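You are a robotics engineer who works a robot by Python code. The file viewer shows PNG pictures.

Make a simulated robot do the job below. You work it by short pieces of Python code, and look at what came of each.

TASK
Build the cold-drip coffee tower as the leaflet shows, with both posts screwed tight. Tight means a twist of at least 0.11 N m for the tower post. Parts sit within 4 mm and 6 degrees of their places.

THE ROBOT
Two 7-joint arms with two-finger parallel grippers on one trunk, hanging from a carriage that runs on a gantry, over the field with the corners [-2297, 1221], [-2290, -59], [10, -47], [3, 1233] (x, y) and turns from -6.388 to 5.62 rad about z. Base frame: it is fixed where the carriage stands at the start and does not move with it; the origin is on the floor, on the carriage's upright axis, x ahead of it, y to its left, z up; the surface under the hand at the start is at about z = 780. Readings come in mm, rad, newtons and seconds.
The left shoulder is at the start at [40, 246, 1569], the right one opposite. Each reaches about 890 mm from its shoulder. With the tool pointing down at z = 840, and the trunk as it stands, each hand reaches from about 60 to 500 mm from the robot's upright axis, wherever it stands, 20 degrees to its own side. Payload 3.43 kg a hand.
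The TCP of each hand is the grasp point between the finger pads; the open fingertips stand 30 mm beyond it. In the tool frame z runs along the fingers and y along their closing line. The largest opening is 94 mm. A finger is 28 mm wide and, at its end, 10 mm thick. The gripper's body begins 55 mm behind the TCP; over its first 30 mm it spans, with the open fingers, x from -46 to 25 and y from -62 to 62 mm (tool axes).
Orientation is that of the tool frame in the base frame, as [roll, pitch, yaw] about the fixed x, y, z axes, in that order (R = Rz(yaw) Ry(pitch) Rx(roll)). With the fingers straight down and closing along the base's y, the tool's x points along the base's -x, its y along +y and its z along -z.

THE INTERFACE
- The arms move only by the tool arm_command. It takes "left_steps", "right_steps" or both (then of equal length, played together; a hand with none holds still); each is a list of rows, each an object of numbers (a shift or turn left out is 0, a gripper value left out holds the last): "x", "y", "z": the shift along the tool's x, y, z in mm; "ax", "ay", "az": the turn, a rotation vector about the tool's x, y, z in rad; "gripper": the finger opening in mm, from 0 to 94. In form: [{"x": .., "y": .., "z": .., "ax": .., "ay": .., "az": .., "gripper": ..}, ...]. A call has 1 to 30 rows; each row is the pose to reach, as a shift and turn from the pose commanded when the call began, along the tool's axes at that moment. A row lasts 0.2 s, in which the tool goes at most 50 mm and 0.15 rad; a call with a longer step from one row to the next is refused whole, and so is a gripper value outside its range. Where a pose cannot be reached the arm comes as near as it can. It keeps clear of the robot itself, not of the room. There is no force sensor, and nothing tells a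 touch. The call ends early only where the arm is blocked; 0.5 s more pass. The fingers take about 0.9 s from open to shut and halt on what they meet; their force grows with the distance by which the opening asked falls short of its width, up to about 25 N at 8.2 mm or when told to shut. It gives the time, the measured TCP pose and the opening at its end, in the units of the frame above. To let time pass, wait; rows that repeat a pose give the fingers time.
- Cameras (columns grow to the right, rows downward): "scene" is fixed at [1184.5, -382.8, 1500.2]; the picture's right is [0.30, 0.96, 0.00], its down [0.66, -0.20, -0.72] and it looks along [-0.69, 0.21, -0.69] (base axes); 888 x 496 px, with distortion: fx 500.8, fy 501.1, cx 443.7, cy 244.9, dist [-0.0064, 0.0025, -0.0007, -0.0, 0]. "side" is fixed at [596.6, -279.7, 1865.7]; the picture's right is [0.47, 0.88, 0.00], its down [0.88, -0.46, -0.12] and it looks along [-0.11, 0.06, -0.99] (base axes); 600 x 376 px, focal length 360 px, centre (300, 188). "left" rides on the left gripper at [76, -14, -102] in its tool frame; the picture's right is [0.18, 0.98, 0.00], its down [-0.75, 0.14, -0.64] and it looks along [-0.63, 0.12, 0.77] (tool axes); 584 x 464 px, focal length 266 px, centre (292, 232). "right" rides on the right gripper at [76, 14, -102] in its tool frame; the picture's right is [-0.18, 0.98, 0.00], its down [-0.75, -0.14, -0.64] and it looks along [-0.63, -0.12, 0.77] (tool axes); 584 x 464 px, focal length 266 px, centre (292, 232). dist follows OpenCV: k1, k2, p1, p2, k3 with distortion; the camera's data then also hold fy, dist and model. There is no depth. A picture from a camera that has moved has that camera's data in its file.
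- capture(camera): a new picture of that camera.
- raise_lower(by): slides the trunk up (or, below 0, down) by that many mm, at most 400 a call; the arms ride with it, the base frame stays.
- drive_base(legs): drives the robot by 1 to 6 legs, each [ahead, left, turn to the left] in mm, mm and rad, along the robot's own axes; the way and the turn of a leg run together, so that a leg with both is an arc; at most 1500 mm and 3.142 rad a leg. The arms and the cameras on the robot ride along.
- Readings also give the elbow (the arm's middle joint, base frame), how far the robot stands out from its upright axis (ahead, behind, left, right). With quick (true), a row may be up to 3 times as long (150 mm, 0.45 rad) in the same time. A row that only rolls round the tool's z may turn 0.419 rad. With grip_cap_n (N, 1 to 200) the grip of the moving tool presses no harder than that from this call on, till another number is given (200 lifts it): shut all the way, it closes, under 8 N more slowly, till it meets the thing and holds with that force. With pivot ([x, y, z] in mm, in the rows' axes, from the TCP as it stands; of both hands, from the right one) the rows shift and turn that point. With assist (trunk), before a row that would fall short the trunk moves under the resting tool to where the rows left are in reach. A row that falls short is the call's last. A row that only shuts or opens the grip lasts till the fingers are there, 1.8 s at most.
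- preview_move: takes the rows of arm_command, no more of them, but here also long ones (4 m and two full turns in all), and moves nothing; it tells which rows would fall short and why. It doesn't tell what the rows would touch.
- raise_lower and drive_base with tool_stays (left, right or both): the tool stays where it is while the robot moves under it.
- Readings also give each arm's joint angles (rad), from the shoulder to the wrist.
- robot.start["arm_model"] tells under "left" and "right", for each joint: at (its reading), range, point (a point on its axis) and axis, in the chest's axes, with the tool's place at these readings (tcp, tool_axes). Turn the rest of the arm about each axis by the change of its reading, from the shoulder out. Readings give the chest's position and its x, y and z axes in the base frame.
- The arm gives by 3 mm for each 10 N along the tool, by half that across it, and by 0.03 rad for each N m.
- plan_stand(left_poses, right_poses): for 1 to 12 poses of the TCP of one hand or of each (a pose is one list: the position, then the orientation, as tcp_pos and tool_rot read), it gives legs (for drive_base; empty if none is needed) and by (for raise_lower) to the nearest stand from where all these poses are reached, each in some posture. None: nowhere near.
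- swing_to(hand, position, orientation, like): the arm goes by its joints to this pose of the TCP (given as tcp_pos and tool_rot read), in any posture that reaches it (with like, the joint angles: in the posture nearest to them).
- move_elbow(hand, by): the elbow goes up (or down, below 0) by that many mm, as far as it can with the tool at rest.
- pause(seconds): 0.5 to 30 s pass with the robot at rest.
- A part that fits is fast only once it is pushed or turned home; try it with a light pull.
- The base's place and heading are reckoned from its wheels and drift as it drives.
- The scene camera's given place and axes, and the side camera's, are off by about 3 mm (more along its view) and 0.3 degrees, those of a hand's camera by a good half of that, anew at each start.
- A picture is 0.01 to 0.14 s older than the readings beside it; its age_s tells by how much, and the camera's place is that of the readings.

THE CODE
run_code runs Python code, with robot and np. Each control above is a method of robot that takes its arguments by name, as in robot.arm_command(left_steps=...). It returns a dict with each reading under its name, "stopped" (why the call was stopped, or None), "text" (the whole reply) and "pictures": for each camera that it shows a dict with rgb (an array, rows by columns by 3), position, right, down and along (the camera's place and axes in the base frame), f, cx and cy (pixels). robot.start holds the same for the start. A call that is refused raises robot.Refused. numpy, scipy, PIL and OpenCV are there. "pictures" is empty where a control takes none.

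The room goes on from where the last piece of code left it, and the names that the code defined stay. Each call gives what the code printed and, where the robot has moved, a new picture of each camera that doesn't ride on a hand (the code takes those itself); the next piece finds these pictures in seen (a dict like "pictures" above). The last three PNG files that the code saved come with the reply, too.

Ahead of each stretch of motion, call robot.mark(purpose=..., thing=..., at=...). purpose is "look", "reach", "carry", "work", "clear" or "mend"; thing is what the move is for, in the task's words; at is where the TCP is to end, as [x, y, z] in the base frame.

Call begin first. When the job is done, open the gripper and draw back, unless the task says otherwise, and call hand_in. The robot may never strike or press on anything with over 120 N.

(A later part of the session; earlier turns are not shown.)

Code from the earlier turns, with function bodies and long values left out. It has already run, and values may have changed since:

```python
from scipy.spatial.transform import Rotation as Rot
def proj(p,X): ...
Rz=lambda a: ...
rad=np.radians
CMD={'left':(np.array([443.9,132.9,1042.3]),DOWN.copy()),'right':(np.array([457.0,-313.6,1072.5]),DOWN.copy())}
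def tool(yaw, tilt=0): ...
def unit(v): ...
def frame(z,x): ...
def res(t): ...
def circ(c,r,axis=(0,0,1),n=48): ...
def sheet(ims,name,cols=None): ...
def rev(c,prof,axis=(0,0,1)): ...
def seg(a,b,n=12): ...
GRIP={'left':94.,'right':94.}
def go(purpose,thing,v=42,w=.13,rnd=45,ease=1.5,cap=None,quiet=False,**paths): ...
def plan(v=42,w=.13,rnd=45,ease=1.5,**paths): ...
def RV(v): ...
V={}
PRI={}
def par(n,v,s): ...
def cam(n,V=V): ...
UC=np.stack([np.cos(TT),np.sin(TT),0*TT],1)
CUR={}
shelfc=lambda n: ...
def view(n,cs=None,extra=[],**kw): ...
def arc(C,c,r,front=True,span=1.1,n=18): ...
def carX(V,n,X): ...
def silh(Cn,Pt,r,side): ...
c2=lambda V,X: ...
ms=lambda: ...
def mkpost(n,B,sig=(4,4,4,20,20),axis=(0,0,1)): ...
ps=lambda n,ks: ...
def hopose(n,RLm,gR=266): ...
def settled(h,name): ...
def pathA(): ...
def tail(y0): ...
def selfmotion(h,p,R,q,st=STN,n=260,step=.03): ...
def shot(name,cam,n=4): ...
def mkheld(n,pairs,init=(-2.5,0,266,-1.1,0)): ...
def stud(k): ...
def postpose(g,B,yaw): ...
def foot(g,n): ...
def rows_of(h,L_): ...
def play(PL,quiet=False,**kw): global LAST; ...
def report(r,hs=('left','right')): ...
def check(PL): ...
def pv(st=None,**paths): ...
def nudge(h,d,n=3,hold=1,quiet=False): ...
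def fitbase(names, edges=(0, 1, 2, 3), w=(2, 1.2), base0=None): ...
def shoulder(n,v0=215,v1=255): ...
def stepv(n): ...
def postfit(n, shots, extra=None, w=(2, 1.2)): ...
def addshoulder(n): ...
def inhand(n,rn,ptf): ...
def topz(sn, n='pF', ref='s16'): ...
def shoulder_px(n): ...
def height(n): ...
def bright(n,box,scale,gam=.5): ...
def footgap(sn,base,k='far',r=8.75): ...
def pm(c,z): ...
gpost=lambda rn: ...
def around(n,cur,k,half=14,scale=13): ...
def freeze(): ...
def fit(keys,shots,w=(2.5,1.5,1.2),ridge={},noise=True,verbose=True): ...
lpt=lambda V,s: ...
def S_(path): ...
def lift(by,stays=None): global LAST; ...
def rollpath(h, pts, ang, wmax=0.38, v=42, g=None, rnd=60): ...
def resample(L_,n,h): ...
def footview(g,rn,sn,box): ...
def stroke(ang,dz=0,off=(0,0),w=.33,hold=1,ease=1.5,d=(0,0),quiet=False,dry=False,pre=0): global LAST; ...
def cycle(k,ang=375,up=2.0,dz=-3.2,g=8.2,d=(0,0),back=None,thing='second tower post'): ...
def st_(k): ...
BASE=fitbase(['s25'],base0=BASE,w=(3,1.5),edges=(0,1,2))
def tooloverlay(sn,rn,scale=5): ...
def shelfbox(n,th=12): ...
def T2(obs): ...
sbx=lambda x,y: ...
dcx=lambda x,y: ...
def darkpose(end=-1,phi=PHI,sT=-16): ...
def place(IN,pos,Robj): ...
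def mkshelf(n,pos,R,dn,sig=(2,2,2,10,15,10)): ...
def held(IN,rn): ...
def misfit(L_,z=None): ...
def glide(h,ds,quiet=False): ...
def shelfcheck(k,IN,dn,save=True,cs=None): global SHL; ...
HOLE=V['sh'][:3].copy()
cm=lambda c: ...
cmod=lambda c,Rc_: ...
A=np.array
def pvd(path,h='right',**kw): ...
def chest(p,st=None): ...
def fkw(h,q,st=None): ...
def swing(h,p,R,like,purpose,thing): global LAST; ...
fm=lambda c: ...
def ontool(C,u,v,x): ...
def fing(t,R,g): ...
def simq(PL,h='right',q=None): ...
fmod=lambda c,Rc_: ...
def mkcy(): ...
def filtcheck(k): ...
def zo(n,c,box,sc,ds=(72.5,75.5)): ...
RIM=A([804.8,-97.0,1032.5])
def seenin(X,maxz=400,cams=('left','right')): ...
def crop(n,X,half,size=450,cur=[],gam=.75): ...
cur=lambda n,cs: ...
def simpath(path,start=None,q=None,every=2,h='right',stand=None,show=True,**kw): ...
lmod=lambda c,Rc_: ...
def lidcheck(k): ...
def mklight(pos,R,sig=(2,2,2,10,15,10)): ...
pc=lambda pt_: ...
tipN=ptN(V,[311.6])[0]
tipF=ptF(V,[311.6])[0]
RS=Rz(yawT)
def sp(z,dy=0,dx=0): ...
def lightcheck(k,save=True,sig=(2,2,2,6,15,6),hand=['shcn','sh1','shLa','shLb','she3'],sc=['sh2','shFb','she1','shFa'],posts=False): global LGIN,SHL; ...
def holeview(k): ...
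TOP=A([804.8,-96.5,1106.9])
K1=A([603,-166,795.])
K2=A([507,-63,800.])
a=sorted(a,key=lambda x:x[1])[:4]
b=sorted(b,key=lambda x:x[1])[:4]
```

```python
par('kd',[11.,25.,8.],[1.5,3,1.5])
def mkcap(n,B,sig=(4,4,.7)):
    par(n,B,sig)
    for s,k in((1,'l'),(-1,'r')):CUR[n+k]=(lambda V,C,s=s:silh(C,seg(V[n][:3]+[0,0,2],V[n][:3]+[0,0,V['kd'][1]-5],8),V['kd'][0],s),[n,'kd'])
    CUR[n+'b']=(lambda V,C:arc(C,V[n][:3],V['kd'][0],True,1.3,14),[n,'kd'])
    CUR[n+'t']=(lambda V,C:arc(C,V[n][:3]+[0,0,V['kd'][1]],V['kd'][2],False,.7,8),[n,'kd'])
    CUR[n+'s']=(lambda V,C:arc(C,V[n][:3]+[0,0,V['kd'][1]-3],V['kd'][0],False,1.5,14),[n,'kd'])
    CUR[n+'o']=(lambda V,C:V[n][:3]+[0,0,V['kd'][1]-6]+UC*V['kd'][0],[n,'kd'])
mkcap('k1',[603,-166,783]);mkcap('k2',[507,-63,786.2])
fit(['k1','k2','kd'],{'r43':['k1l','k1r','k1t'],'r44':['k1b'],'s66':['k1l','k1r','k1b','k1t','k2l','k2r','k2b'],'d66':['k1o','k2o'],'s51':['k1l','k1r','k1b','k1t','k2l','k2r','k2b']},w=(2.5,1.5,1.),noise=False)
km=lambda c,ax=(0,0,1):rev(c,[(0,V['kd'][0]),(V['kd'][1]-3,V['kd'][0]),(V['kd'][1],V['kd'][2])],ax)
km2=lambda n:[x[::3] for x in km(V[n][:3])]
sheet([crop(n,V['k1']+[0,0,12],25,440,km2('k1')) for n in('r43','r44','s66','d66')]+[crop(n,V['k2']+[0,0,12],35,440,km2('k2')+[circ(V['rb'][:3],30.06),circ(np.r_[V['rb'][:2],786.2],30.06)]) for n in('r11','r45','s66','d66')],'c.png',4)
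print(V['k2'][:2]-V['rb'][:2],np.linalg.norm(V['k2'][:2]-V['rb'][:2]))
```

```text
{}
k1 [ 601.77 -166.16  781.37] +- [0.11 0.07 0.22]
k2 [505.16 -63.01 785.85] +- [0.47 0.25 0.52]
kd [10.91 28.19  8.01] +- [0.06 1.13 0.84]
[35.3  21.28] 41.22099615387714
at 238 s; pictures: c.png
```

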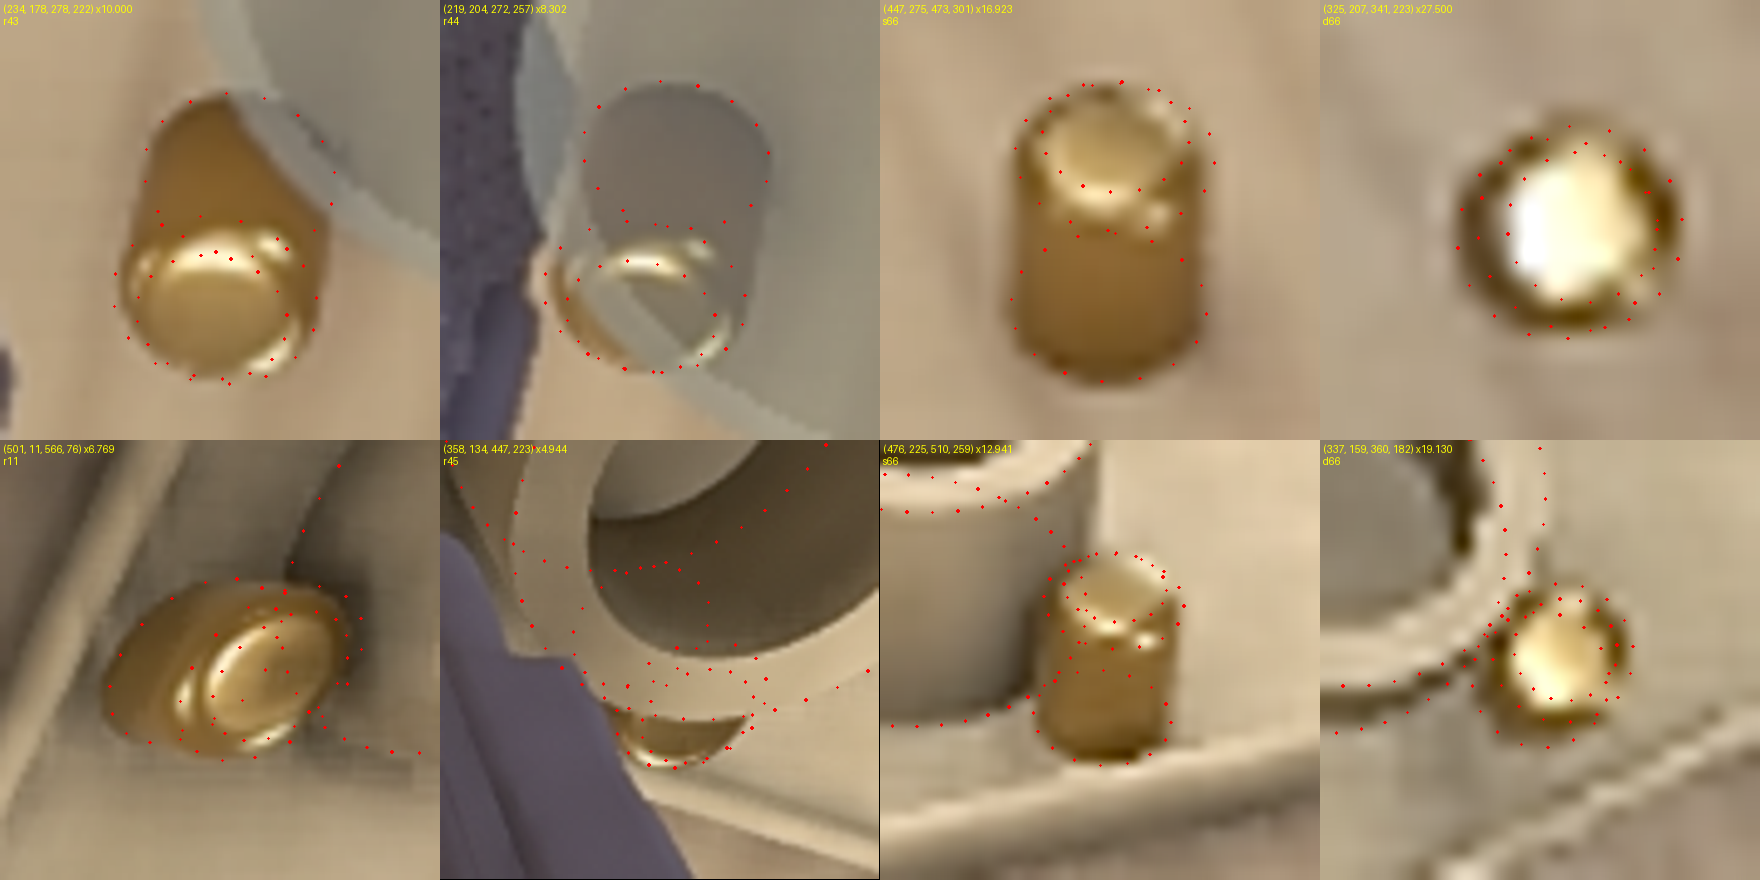

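```python
V['kd'][:]=[10.9,27.5,8.];PRI['kd']=(V['kd'].copy(),A([.1,.7,.5]))
K1=A([601.8,-166.2,782.]);K2=A([505.2,-63.0,786.2])
def capgrip(B,R,h=16,zt=23,xo=0):return A(B,float)+[0,0,h]-R@A([xo,0,zt]),R
Rk=tool(0,22);gk=capgrip(K1,Rk)[0]
p0,R0=CMD['right']
path=[(p0+[0,0,42],R0,72),(A([735,-165,1160.]),tool(-4,5),72),(A([640,-200,1030.]),tool(0,18),40),(gk-Rk[:,2]*75,Rk,40),(gk,Rk,40)]
PL,q=simpath(path,every=2,rnd=35);print(res(check(PL)[1]))
FB=A([tipF[0],tipF[1],1107.]);Rf=tool(0,22)
back=[(gk+[0,0,60],Rk),(A([720,-225,1010.]),Rk),(capgrip(FB+[-10,-85,25],Rf)[0],Rf),(capgrip(FB+[0,-8,28],Rf)[0],Rf),(capgrip(FB+[0,0,20],Rf)[0],Rf),capgrip(FB,Rf)]
PL2,q2=simpath(back,start=(gk,Rk),q=q,every=1,rnd=35)
al=PL['right']+PL2['right'];print(len(al),res(pv(None,right=[x[:2] for x in al[::-1][::2][::-1]])))
```

```text
[ 761.  -90. 1132.] [ 1.21  1.2  -1.35  1.13 -1.4  -0.07  2.45] [ 184. -551.  -47.] 0.0
   [ 737. -153. 1156.] [ 1.16  1.46 -1.34  1.46 -1.34 -0.09  2.48] [ 106. -579.  -21.] 0.0
   [ 687. -183. 1095.] [ 1.01  1.61 -1.48  1.74 -0.99 -0.22  2.56] [  56. -586.   -7.] 0.0
   [ 639. -196. 1026.] [ 0.86  1.61 -1.65  1.85 -0.62 -0.43  2.54] [  51. -586.  -13.] 0.0
   [ 598. -181.  952.] [ 0.74  1.45 -1.76  1.8  -0.38 -0.58  2.54] [  85. -579.  -57.] 0.0
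   [ 573. -167.  873.] [ 0.64  1.23 -1.82  1.61 -0.2  -0.64  2.54] [ 119. -555. -119.] 0.0
   [ 593. -166.  819.] [ 0.59  1.08 -1.83  1.35 -0.15 -0.53  2.55] [ 138. -530. -160.] 0.0
ok
   [ 593. -166.  833.] [ 0.61  1.11 -1.83  1.41 -0.17 -0.55  2.55] [ 134. -537. -149.] 0.0
   [ 597. -168.  874.] [ 0.66  1.23 -1.81  1.55 -0.22 -0.58  2.54] [ 122. -555. -117.] 0.0
   [ 619. -178.  906.] [ 0.71  1.32 -1.79  1.61 -0.28 -0.55  2.52] [ 109. -567.  -91.] 0.0
   [ 647. -191.  935.] [ 0.75  1.39 -1.77  1.62 -0.34 -0.49  2.49] [  97. -574.  -70.] 0.0
   [ 674. -204.  963.] [ 0.8   1.46 -1.74  1.62 -0.4  -0.42  2.46] [  86. -579.  -52.] 0.0
   [ 701. -216.  991.] [ 0.84  1.51 -1.7   1.6  -0.46 -0.36  2.43] [  75. -583.  -37.] 0.0
   [ 729. -221. 1020.] [ 0.89  1.54 -1.66  1.56 -0.55 -0.3   2.4 ] [  69. -584.  -27.] 0.0
   [ 757. -216. 1050.] [ 0.95  1.55 -1.6   1.52 -0.65 -0.26  2.37] [  71. -584.  -23.] 0.0
   [ 784. -210. 1080.] [ 1.01  1.54 -1.55  1.46 -0.76 -0.23  2.33] [  77. -584.  -22.] 0.0
   [ 812. -203. 1110.] [ 1.08  1.51 -1.49  1.37 -0.87 -0.2   2.27] [  87. -582.  -23.] 0.0
   [ 839. -197. 1141.] [ 1.15  1.46 -1.44  1.26 -0.97 -0.19  2.2 ] [ 103. -580.  -24.] 0.0
   [ 864. -179. 1166.] [ 1.22  1.38 -1.4   1.14 -1.06 -0.2   2.14] [ 130. -573.  -27.] 0.0
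   [ 872. -139. 1171.] [ 1.26  1.29 -1.39  1.07 -1.11 -0.23  2.15] [ 160. -563.  -33.] 0.0
   [ 876. -106. 1158.] [ 1.26  1.2  -1.4   1.   -1.09 -0.25  2.16] [ 186. -551.  -41.] 0.0
   [ 876. -106. 1144.] [ 1.24  1.19 -1.41  0.98 -1.06 -0.24  2.16] [ 188. -549.  -46.] 0.0
28 ok
at 238 s; pictures: scene, side
```

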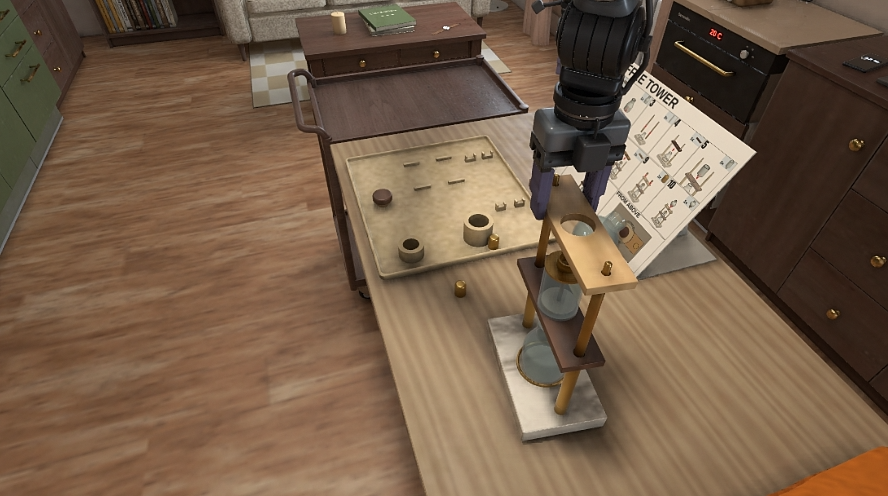

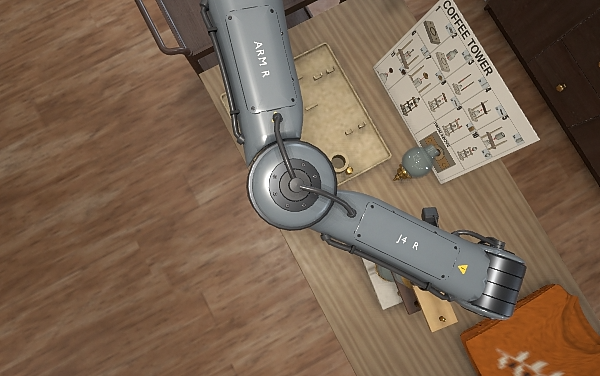

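```python
def boxpts(lo,hi,d=7):
    g=[np.linspace(a,b,max(2,int((b-a)/d)+2)) for a,b in zip(lo,hi)];P=np.stack(np.meshgrid(*g,indexing='ij'),-1).reshape(-1,3)
    return P[((P==lo)|(P==hi)).any(1)]
HB={'body':np.vstack([boxpts((-46,-62,-100),(25,62,-55)),boxpts((-72,-30,-125),(-40,30,-62)),boxpts((-48,-48,-200),(48,48,-100),12)]),'cam':boxpts((66,-12,-135),(108,40,-92))}
def handpts(g):
    f=[]
    for s in(-1,1):
        for lo,hi in(((-14,0,0),(14,11,29.5)),((-14,0,-55),(14,18,0))):
            P=boxpts(lo,hi,5);P[:,1]=s*(P[:,1]+g/2);f.append(P)
    return dict(HB,fing=np.vstack(f))
def sbox(c,h,R=np.eye(3)):
    def f(P):
        q=abs((P-c)@R)-h;return np.linalg.norm(np.maximum(q,0),axis=1)+np.minimum(q.max(1),0)
    return f
def scyl(c,r,z0,z1):
    def f(P):
        q=np.c_[np.linalg.norm(P[:,:2]-c[:2],axis=1)-r,abs(P[:,2]-(z0+z1)/2)-(z1-z0)/2];return np.linalg.norm(np.maximum(q,0),axis=1)+np.minimum(q.max(1),0)
    return f
ul=unit(A([0,152,260.]));OB={'table':lambda P:P[:,2]-783,'tray':sbox(A([320,-105,786.]),A([212,215,1.])),
 'light':sbox(TOP-[0,0,6],A([98.2,29,6]),RS),'dark':sbox(HOLE-[0,0,6],A([98.2,29,6]),RS),'base':sbox(A([804.8,-96.6,796]),A([105,65,13]),RS),
 'postN':scyl(tipN,6.4,809,1096),'postF':scyl(tipF,6.4,809,1096),'tipN':scyl(tipN,4.1,1096,1123),'tipF':scyl(tipF,4.1,1096,1123),'cyl':scyl(RIM,37,809,1049),
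 'rb':scyl(V['rb'],30.1,786,832),'rs':scyl(V['rs'],26.1,786,814),'stopper':scyl(A([303,-251.]),21,786,822),
 'leaflet':sbox(A([457,242,912.])+A([0,ul[2],-ul[1]])*3,A([212,151,3.]),np.stack([A([1.,0,0]),ul,np.cross([1,0,0],ul)],1)),
 'globe':lambda P:np.linalg.norm(P-A([580,121,824.]),axis=1)-44}
def clear(PL,extra=None,skip=(),lim=20,g=None,start=None,h='right'):
    rows=[(start or CMD[h])+(GRIP[h],)]+list(PL[h]);best={}
    for i in range(1,len(rows)):
        for u in(.25,.5,.75,1):
            p=rows[i-1][0]+(rows[i][0]-rows[i-1][0])*u;R=RV(u*Rot.from_matrix(rows[i][1]@rows[i-1][1].T).as_rotvec())@rows[i-1][1]
            parts={}
            for gg in({g} if g is not None else {rows[i][2],rows[max(i-3,0)][2]}):
                for k,P in handpts(gg).items():parts[k]=np.vstack([parts[k],P]) if k in parts and k=='fing' else P
            if extra is not None:parts['held']=extra
            for k,P in parts.items():
                W=P@R.T+p
                for o,f in OB.items():
                    if o in skip or (k,o) in skip:continue
                    d=f(W).min()
                    if d<lim and d<best.get((k,o),(99,))[0]:best[k,o]=(round(float(d),1),i,p.round().tolist())
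    for k,v in sorted(best.items(),key=lambda x:x[1][0]):print('   ',k,v)
p0,R0=CMD['right'];keep=(CMD['right'],GRIP['right']);CMD['right']=(p0+[0,0,4],R0);GRIP['right']=72.
path=[(p0+[0,0,58],R0,72),(A([745,-175,1174.]),tool(-4,5),72),(A([640,-205,1030.]),tool(0,18),40),(gk-Rk[:,2]*75,Rk,40),(gk,Rk,40)]
PL=plan(v=42,rnd=30,right=path);clear(PL);CMD['right'],GRIP['right']=keep
print([x[0].round().tolist() for x in PL['right'][:6]])
```

```text
('fing', 'table') (3.7, 15, [593.0, -166.0, 819.0])
    ('fing', 'light') (5.5, 1, [761.0, -90.0, 1125.0])
[[761.0, -90.0, 1134.0], [759.0, -100.0, 1170.0], [752.0, -138.0, 1175.0], [739.0, -172.0, 1165.0], [717.0, -183.0, 1135.0], [694.0, -190.0, 1104.0]]
at 238 s; pictures: none, as the robot has not moved
```

```python
robot.mark(purpose='clear',thing='light shelf',at=[761.,-90.,1175.])
play({'right':[(p0+[0,0,4],R0,0.),(p0+[0,0,4],R0,72.)]},True)
go('reach','brass cap',v=42,rnd=30,right=path)
t,R=settled('right','r73');shot('s73','scene');shot('d73','side')
par('nr73',np.zeros(6),[1,1,1,.5,.5,.5]);mkcap('k1',K1,(.5,.5,.5))
fit(['k1','kd'],{'r73':['k1l','k1r','k1b','k1t']},w=(4,2.5,1.2));t,R=cam('r73')['tcp'];print(V['nr73'],'cap at h16 in tool',R.T@(V['k1']+[0,0,16]-t))
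SHL=mklight(TOP,RS,(1,1,1,6,6,4));fit('sh',{'s73':['shc','shFb','she1','shFa','she3','shLa','shLb'],'d73':['shc','she1','shFa','shFb']},w=(2,1.2,1))
sheet([crop('r73',K1+[0,0,14],40,700,km2('k1')),view('s73',['shc','shFb','she1','shFa','she3','shLa','shLb'],box=(500,160,660,330),scale=4.1)],'c.png')
```

```text
right tcp [ 594.5 -168.5  819.9] err [ 1.32 -2.3   0.57] rot [-2. -0.  2.] grip 40.2 q [ 0.68  1.07 -1.97  1.36 -0.13 -0.52  2.61] chest 1493.9 t 242.8
r73 tcp [ 594.27 -168.04  820.41] err [ 1.08 -1.84  1.08] rot [-2.28 -0.68  2.51]
{}
k1 [ 601.58 -166.    781.75] +- [0.47 0.45 0.46]
kd [10.89 27.55  8.13] +- [0.07 0.36 0.44]
[ 0.87 -0.78  1.02 -0.   -0.01 -0.  ] cap at h16 in tool [ 2.9   2.86 24.37]
{}
sh [ 805.03  -96.85 1107.45   -0.19   -2.17 -114.16] +- [0.13 0.12 0.16 3.41 1.4  1.41]
at 243 s; pictures: scene, side, c.png
```

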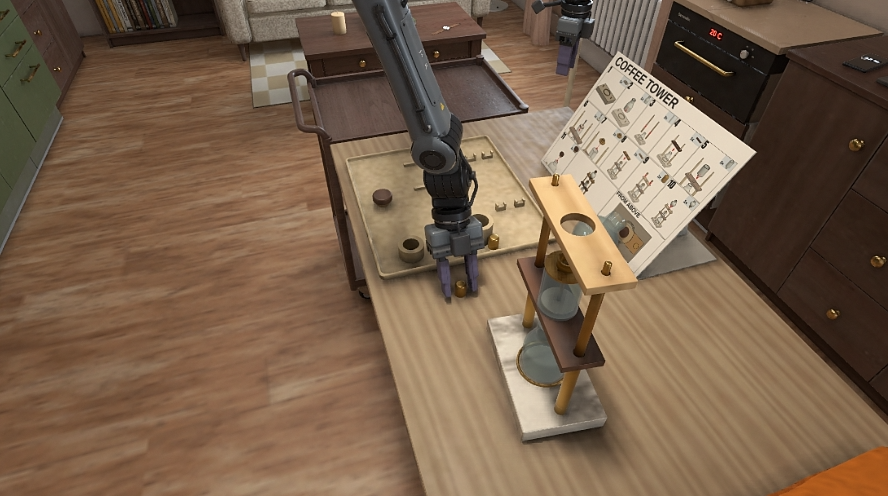

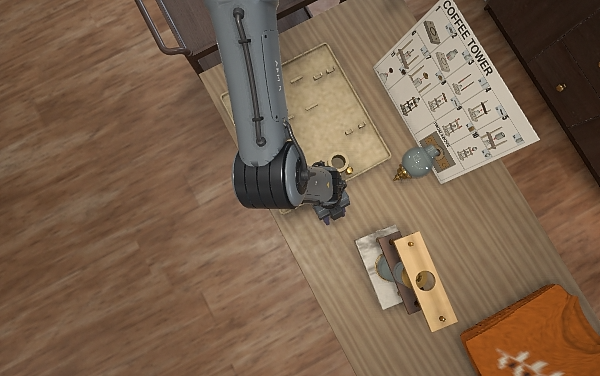

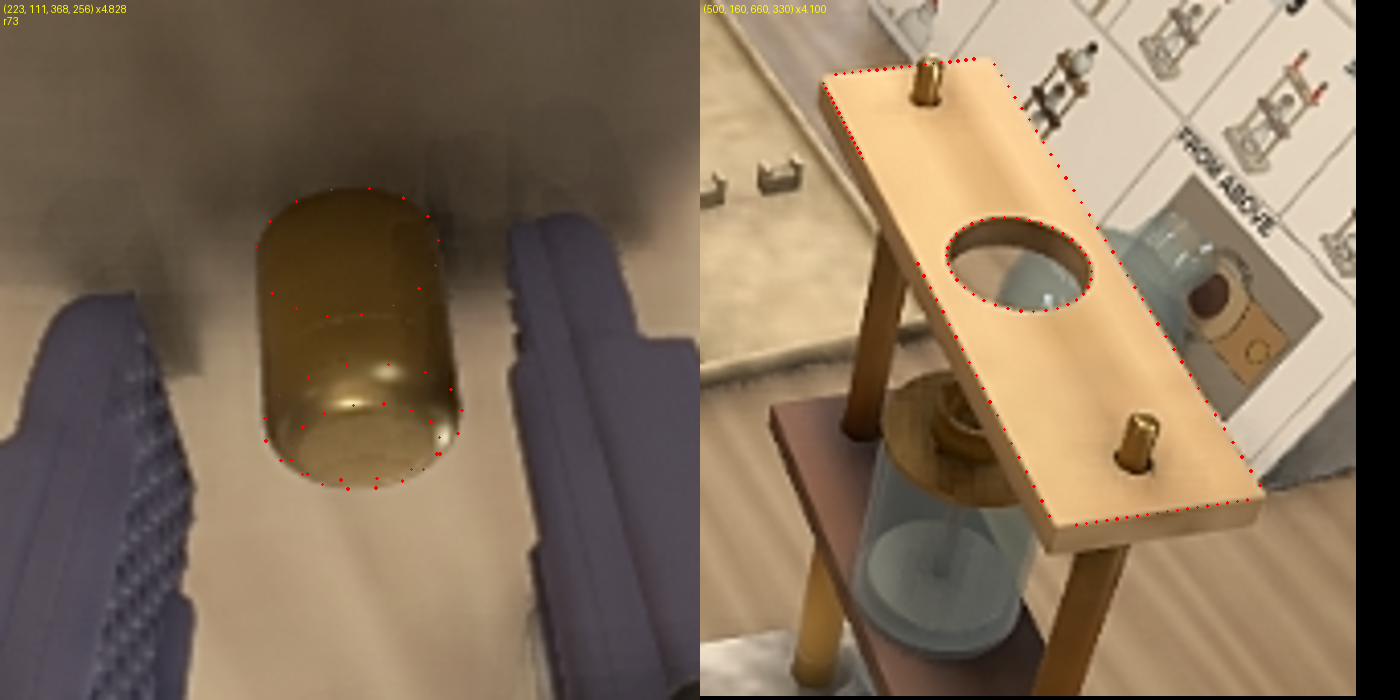

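```python
p0,R0=CMD['right'];p1=p0+R0@A([1.8,2.3,1.5])
play({'right':[(p0+(p1-p0)*.6,R0,40.),(p1,R0,40.),(p1,R0,0.)]})
def mkcapT(n,B,ax=(0,0,1),sig=(1.5,1.5,1.5,15,15)):
    ax=unit(ax);par(n,np.r_[B,ax[0]/ax[2]*1000,ax[1]/ax[2]*1000],sig);a=lambda V:unit([V[n][3]/1000,V[n][4]/1000,1]);P=lambda V,s:V[n][:3]+np.outer(np.atleast_1d(s),a(V))
    def tarc(V,C,s,r,front,span,m):
        c=P(V,s)[0];X=arc(C,c,r,front,span,m);X[:,2]-=(X[:,:2]-c[:2])@V[n][3:5]/1000;return X
    for s,k in((1,'l'),(-1,'r')):
        CUR[n+k]=(lambda V,C,s=s:silh(C,P(V,np.linspace(2,21,10)),V['kd'][0],s),[n,'kd'])
        CUR[n+k+'0']=(lambda V,C,s=s:silh(C,P(V,np.linspace(1,7,5)),V['kd'][0],s),[n,'kd'])
    CUR[n+'b']=(lambda V,C:tarc(V,C,0,V['kd'][0],True,1.3,18),[n,'kd'])
    CUR[n+'t']=(lambda V,C:tarc(V,C,V['kd'][1],V['kd'][2],False,.7,8),[n,'kd'])
    return lambda:km(V[n][:3],a(V))
t,R=settled('right','r74');par('nr74',np.zeros(6),[1,1,1,.5,.5,.5]);kf=mkcapT('ka',K1,sig=(1,1,.5,10,10))
fit('ka',{'r74':['kal','kab','kat']},w=(4,2.5,1.2));t,R=cam('r74')['tcp']
KIN=(R.T@(V['ka'][:3]-t),R.T@frame([V['ka'][3]/1000,V['ka'][4]/1000,1],[1,0,0]));print(KIN,V['nr74'])
sheet([crop('r74',K1+[0,0,14],40,700,[x[::3] for x in kf()])],'c.png')
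```

```text
right tcp [ 592.1 -165.7  817.5] err [ 0.02 -1.8   0.24] rot [-1. -1.  1.] grip 21.1 q [ 0.68  1.07 -1.96  1.36 -0.14 -0.53  2.61] chest 1493.9 t 244.2
r74 tcp [ 592.33 -165.85  817.41] err [ 0.26 -1.95  0.15] rot [-0.6   0.05  1.19]
{}
ka [ 601.49 -165.9   781.56   -0.65   -8.26] +- [0.73 0.71 0.45 9.82 8.84]
(array([ 5.89,  0.27, 38.17]), array([[-0.93, -0.  , -0.37],
       [-0.  ,  1.  , -0.01],
       [ 0.37, -0.01, -0.93]])) [ 0.31 -0.3   1.75 -0.02 -0.01 -0.  ]
at 244 s; pictures: scene, side, c.png
```

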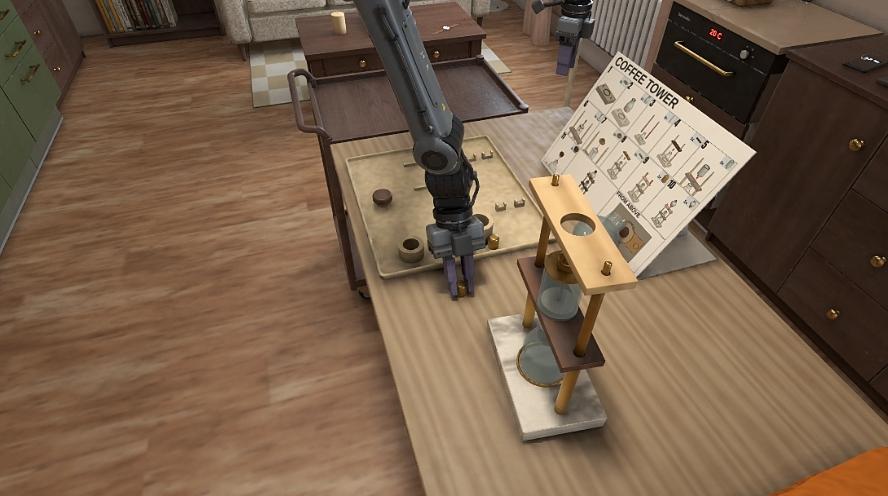

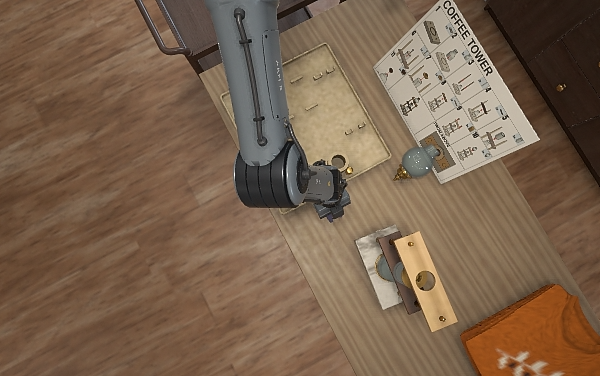

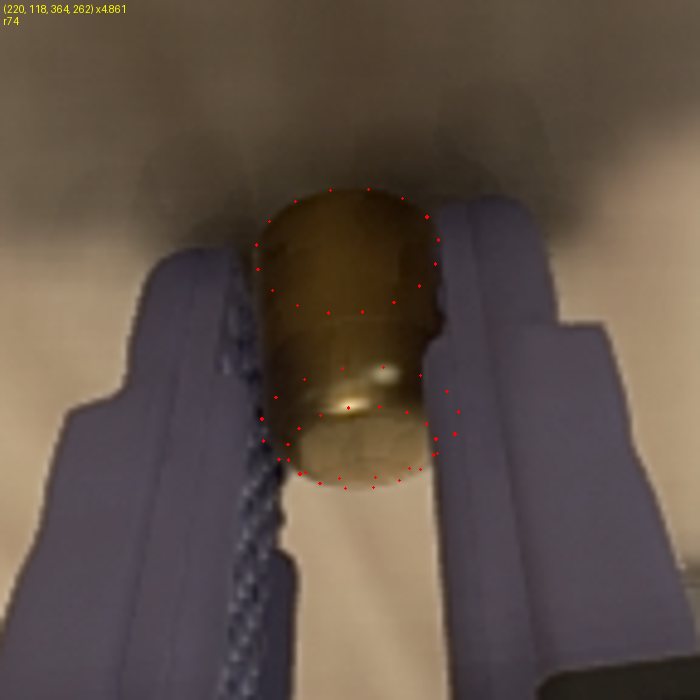

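```python
KIN=(KIN[0],R.T@np.eye(3))
FB=A([tipF[0],tipF[1],1107.4]);kp=lambda B,yaw=0:place(KIN,B,Rz(rad(yaw)))
p0,R0=CMD['right']
path=[(p0+[0,0,55],R0),(A([710,-228,1010.]),R0),kp(FB+[-12,-85,30]),kp(FB+[-1,-8,30]),kp(FB+[-0.5,1.2,22])]
PL=plan(v=40,rnd=35,right=path);capP=np.vstack(km(np.zeros(3)))@KIN[1].T+KIN[0];clear(PL,capP,g=21)
go('carry','brass cap',v=40,rnd=35,right=path)
def capcheck(k,tip,pn,IN,hand=['kal','kab','kat'],sc=['kab','kal0','kar0'],save=True):
    global kf
    settled('right','r'+k);shot('s'+k,'scene');par('nr'+k,np.zeros(6),[1,1,1,.5,.5,.5])
    c,Rc_=held(IN,'r'+k);kf=mkcapT('ka',c,Rc_[:,2],sig=(1.5,1.5,1.5,6,6))
    fit('ka',{'r'+k:hand,'s'+k:sc},w=(3,2,1.2));t,R=cam('r'+k)['tcp']
    print('cap bottom - tip',V['ka'][:3]-np.r_[tip[:2],1122.5],'in tool',R.T@(V['ka'][:3]-t),V['nr'+k])
    ex=[x[::3] for x in kf()[:1]]+[circ(np.r_[tip[:2],1107.4],4.7,n=12),circ(np.r_[tip[:2],1119.5],4.1,n=12)]
    if save:sheet([crop('r'+k,V['ka'][:3],32,860,ex),crop('s'+k,V['ka'][:3],32,860,ex)],'c.png')
capcheck('75',tipF,'pF',KIN)
```

```text
('held', 'table') (-0.2, 1, [592.0, -164.0, 820.0])
    ('fing', 'table') (4.8, 1, [592.0, -164.0, 820.0])
    ('held', 'tipF') (8.4, 16, [875.0, -105.0, 1167.0])
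    ('fing', 'tipF') (15.3, 16, [875.0, -105.0, 1167.0])
right tcp [ 874.1 -105.6 1167.1] err [-0.68 -0.8   0.1 ] rot [0. 3. 0.] grip 21.1 q [ 1.33  1.21 -1.49  1.02 -1.1  -0.23  2.19] chest 1497.5 t 247.9
r75 tcp [ 873.38 -104.93 1166.92] err [-1.4  -0.13 -0.08] rot [0.7  1.56 0.02]
{}
ka [ 883.23 -103.21 1129.     -0.49   -3.44] +- [0.47 0.42 0.58 5.93 5.66]
cap bottom - tip [-0.89  2.52  6.5 ] in tool [ 4.95  0.25 40.59] [-0.71  1.45  1.6   0.    0.01  0.  ]
at 248 s; pictures: scene, side, c.png
```

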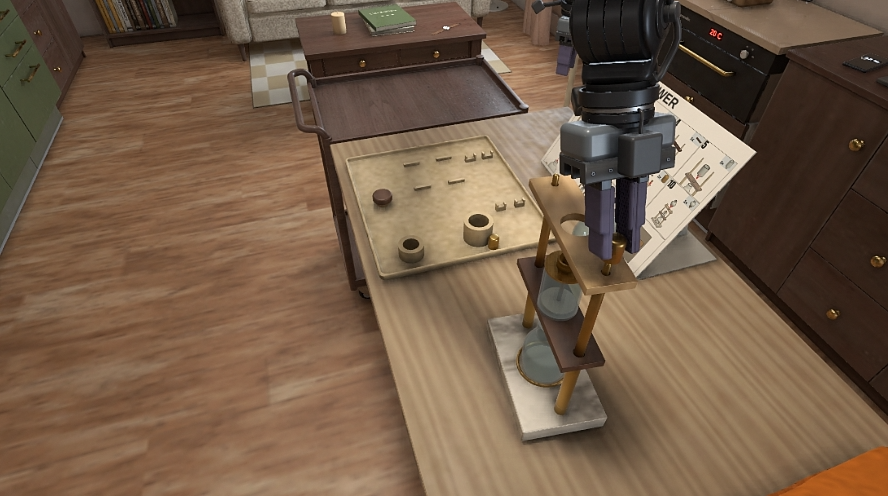

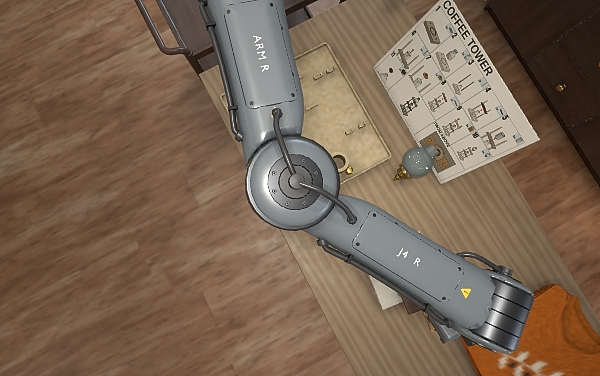

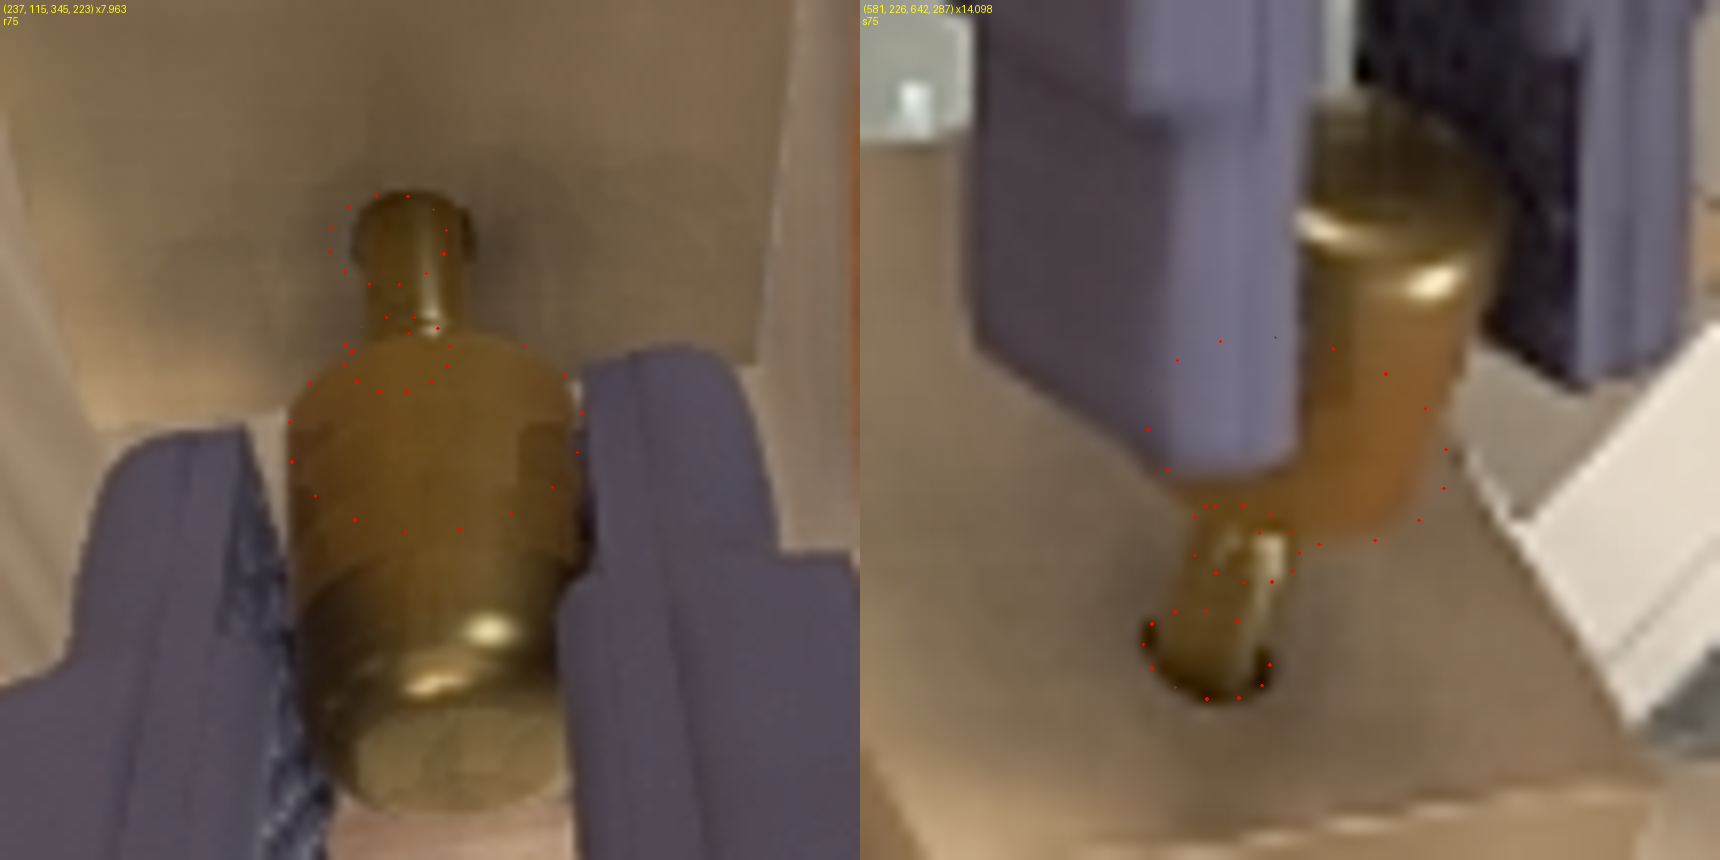

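```python
def mktip(tip):
    par('tp',np.r_[tip[:2],1107.4],[.4,.4,.3])
    for s,k in((1,'l'),(-1,'r')):CUR['tp'+k]=(lambda V,C,s=s:silh(C,seg(V['tp']+[0,0,3.5],V['tp']+[0,0,9.5],6),4.1,s),['tp'])
    CUR['tph']=(lambda V,C:arc(C,V['tp'],4.85,True,1.5,12),['tp'])
def capcheck(k,tip,IN,hand=['kal','kab','kat','tpl','tpr','tph'],sc=['kabr','kaS','tph','tpl','tpr'],new=True,w=(1.8,1.3,1.),side='l'):
    global kf
    if new:settled('right','r'+k);shot('s'+k,'scene')
    par('nr'+k,np.zeros(6),[1,1,1,.5,.5,.5]);mktip(tip)
    c,Rc_=held(IN,'r'+k);kf=mkcapT('ka',c,Rc_[:,2],sig=(1.5,1.5,1.5,6,6))
    Cs=cam('s'+k);sd=max('lr',key=lambda s:proj(Cs,CUR['ka'+s][0](V,Cs))[:,0].mean());CUR['kaS']=CUR['ka'+sd]
    Cr=cam('r'+k);sl=min('lr',key=lambda s:proj(Cr,CUR['ka'+s][0](V,Cr))[:,0].mean());hand=[('ka'+sl if x=='kal' else x) for x in hand]
    CUR['kabr']=(lambda V,C:CUR['kab'][0](V,C)[[9,10,11,12,13,14,15,16,17]],['ka','kd'])
    fit(['ka','tp'],{'r'+k:hand,'s'+k:sc},w=w);t,R=cam('r'+k)['tcp']
    print('cap bottom - tip',V['ka'][:3]-np.r_[V['tp'][:2],1122.5],'in tool',R.T@(V['ka'][:3]-t),V['nr'+k])
    sheet([crop('r'+k,V['ka'][:3],32,860,[CUR[c][0](V,cam('r'+k)) for c in hand]),crop('s'+k,V['ka'][:3],32,860,[CUR[c][0](V,Cs) for c in sc])],'c.png')
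    return (R.T@(V['ka'][:3]-t),IN[1])
KIN2=capcheck('75',tipF,KIN,new=False)
```

```text
{'r75:tpl': (4, 0.82)}
ka [ 882.82 -105.04 1129.43    0.52   -0.83] +- [0.21 0.2  0.26 5.76 5.31]
tp [ 884.34 -105.63 1107.2 ] +- [0.21 0.18 0.23]
cap bottom - tip [-1.52  0.59  6.93] in tool [ 4.85 -0.01 40.74] [-1.26 -0.12  2.13 -0.01  0.01 -0.  ]
at 248 s; pictures: c.png
```

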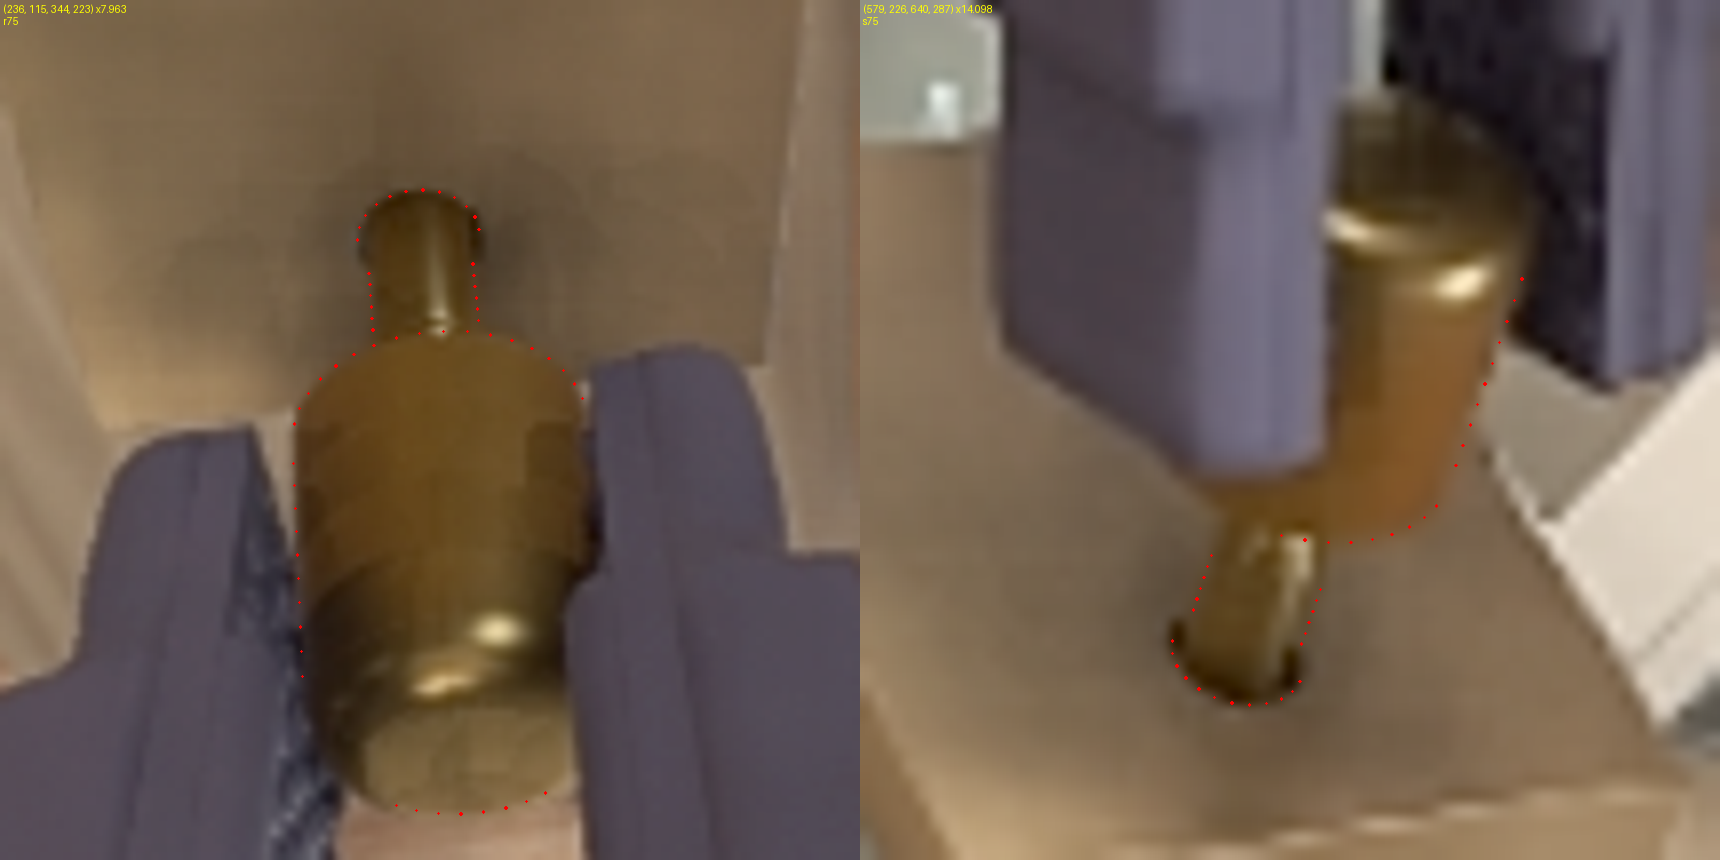

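```python
KINa=(A([5.3,0.1,39.6]),KIN[1])
robot.mark(purpose='carry',thing='brass cap',at=[876.,-105.,1145.])
glide('right',[(0.7,-0.3,-2),(1.2,-0.4,-4.5),(1.2,-0.4,-6.5)])
KIN2=capcheck('76',tipF,KIN,hand=['kal','kab','kat','tph'],sc=['kabr','kaS','tph'],w=(2.5,1.5,1.))
```

```text
right tcp [ 876.  -107.3 1159.5] err [ 0.02 -2.1  -1.  ] rot [0. 3. 0.] grip 21.1 q [ 1.31  1.21 -1.49  1.   -1.08 -0.22  2.18] chest 1497.5 t 248.9
r76 unsettled reading [0.71 2.54 0.63]
r76 tcp [ 876.71 -104.76 1160.13] err [ 0.73  0.44 -0.37] rot [-0.38  0.82 -0.21]
{'r76:kar': (10, 0.45)}
ka [ 884.57 -106.67 1122.51   -0.71   -0.9 ] +- [0.2  0.21 0.26 5.76 5.32]
tp [ 884.27 -105.66 1107.23] +- [0.22 0.2  0.24]
cap bottom - tip [ 0.3  -1.01  0.01] in tool [ 5.01  0.06 40.48] [-2.63 -1.93  1.8  -0.03  0.03 -0.01]
at 249 s; pictures: scene, side, c.png
```

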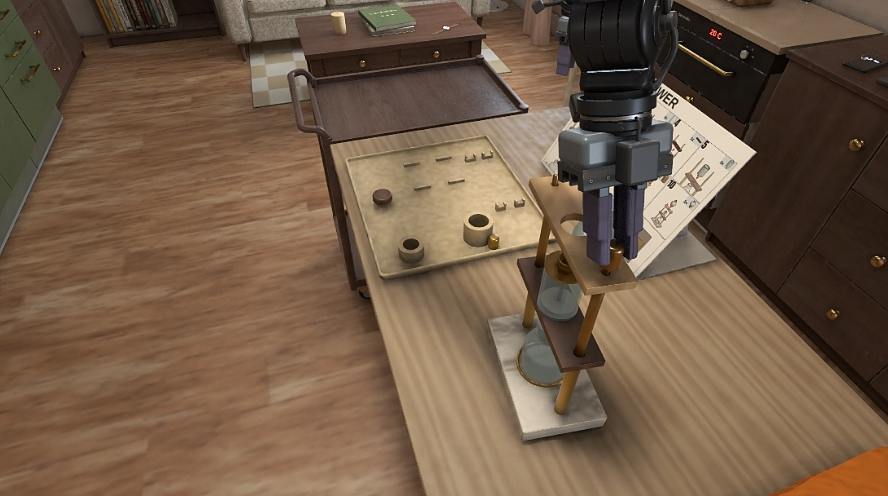

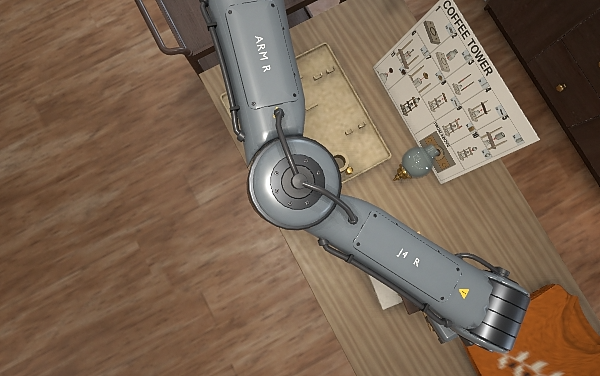

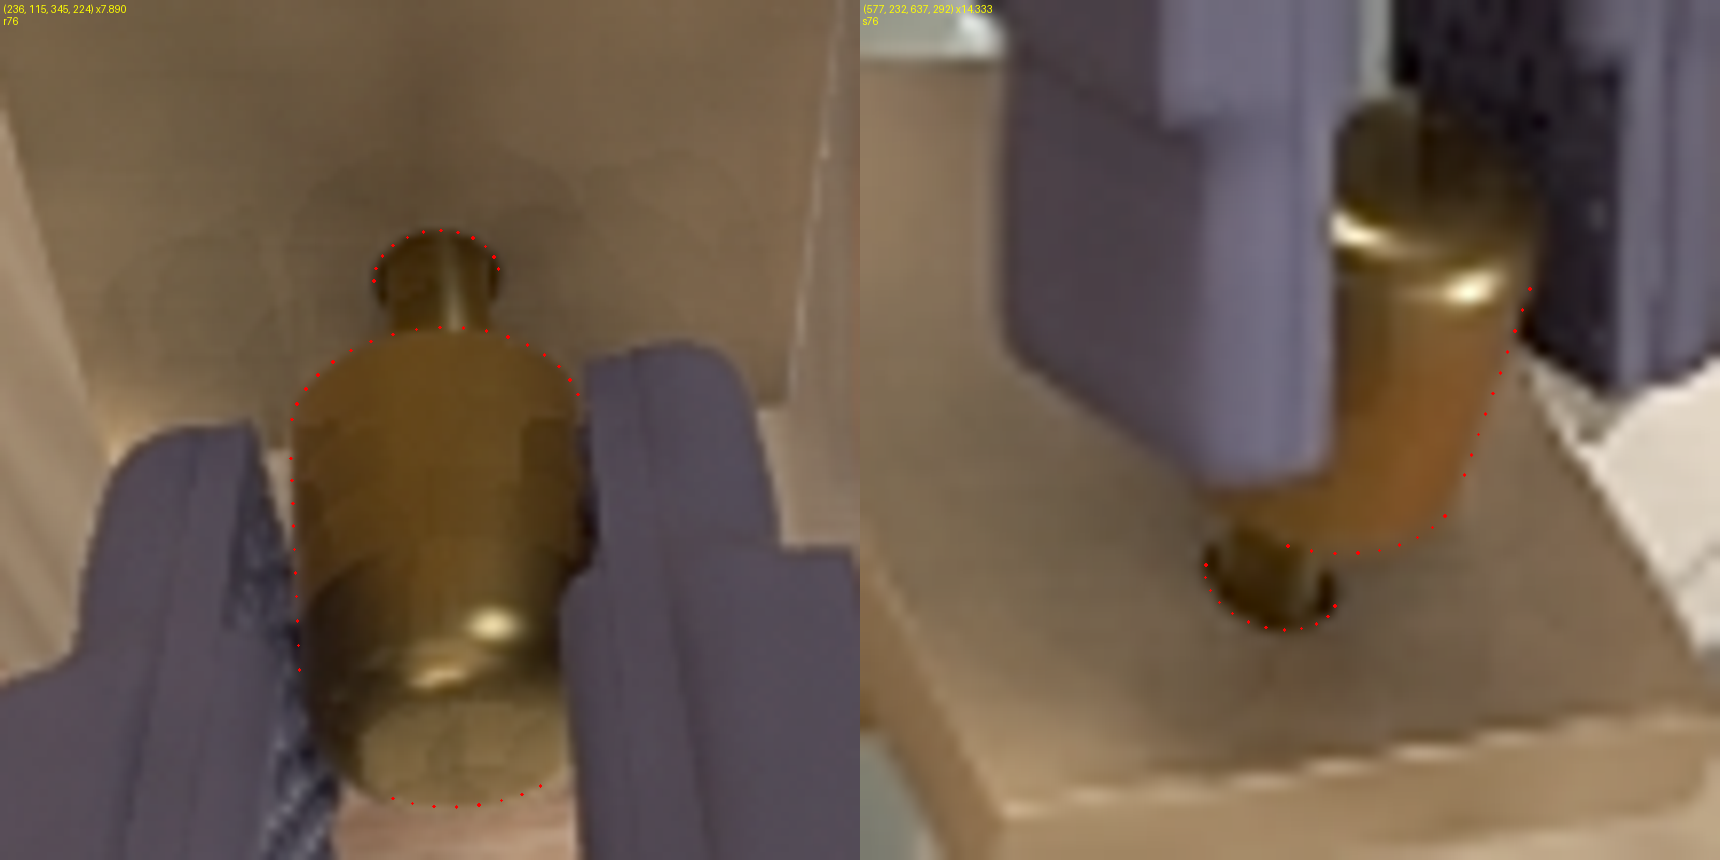

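```python
robot.mark(purpose='work',thing='brass cap',at=[876.,-105.,1143.])
glide('right',[(0,0.4,-1.5),(0,0.6,-4),(0,0.6,-7.5),(0,0.6,-11),(0,0.6,-14),(0,0.6,-16.5)])
settled('right','r77');shot('s77','scene')
c,Rc_=held(KIN,'r77');print('cap bottom by hand',c)
ex=[circ(FB,10.9,n=16)]
print('base',fitbase(['s77'],base0=BASE,edges=(0,1,2)))
sheet([crop('r77',FB+[0,0,8],32,860,ex),crop('s77',FB+[0,0,8],32,860,ex)],'c.png')
```

```text
right tcp [ 875.6 -106.4 1144.9] err [-0.38 -1.8   0.9 ] rot [2. 3. 1.] grip 21.0 q [ 1.28  1.19 -1.49  0.99 -1.04 -0.21  2.18] chest 1497.5 t 250.4
r77 tcp [ 875.92 -105.48 1144.54] err [-0.06 -0.88  0.54] rot [0.75 2.   0.04]
cap bottom by hand [ 884.68 -105.19 1106.93]
base [ 803.95  -96.58  808.73 -108.08]
at 250 s; pictures: scene, side, c.png
```

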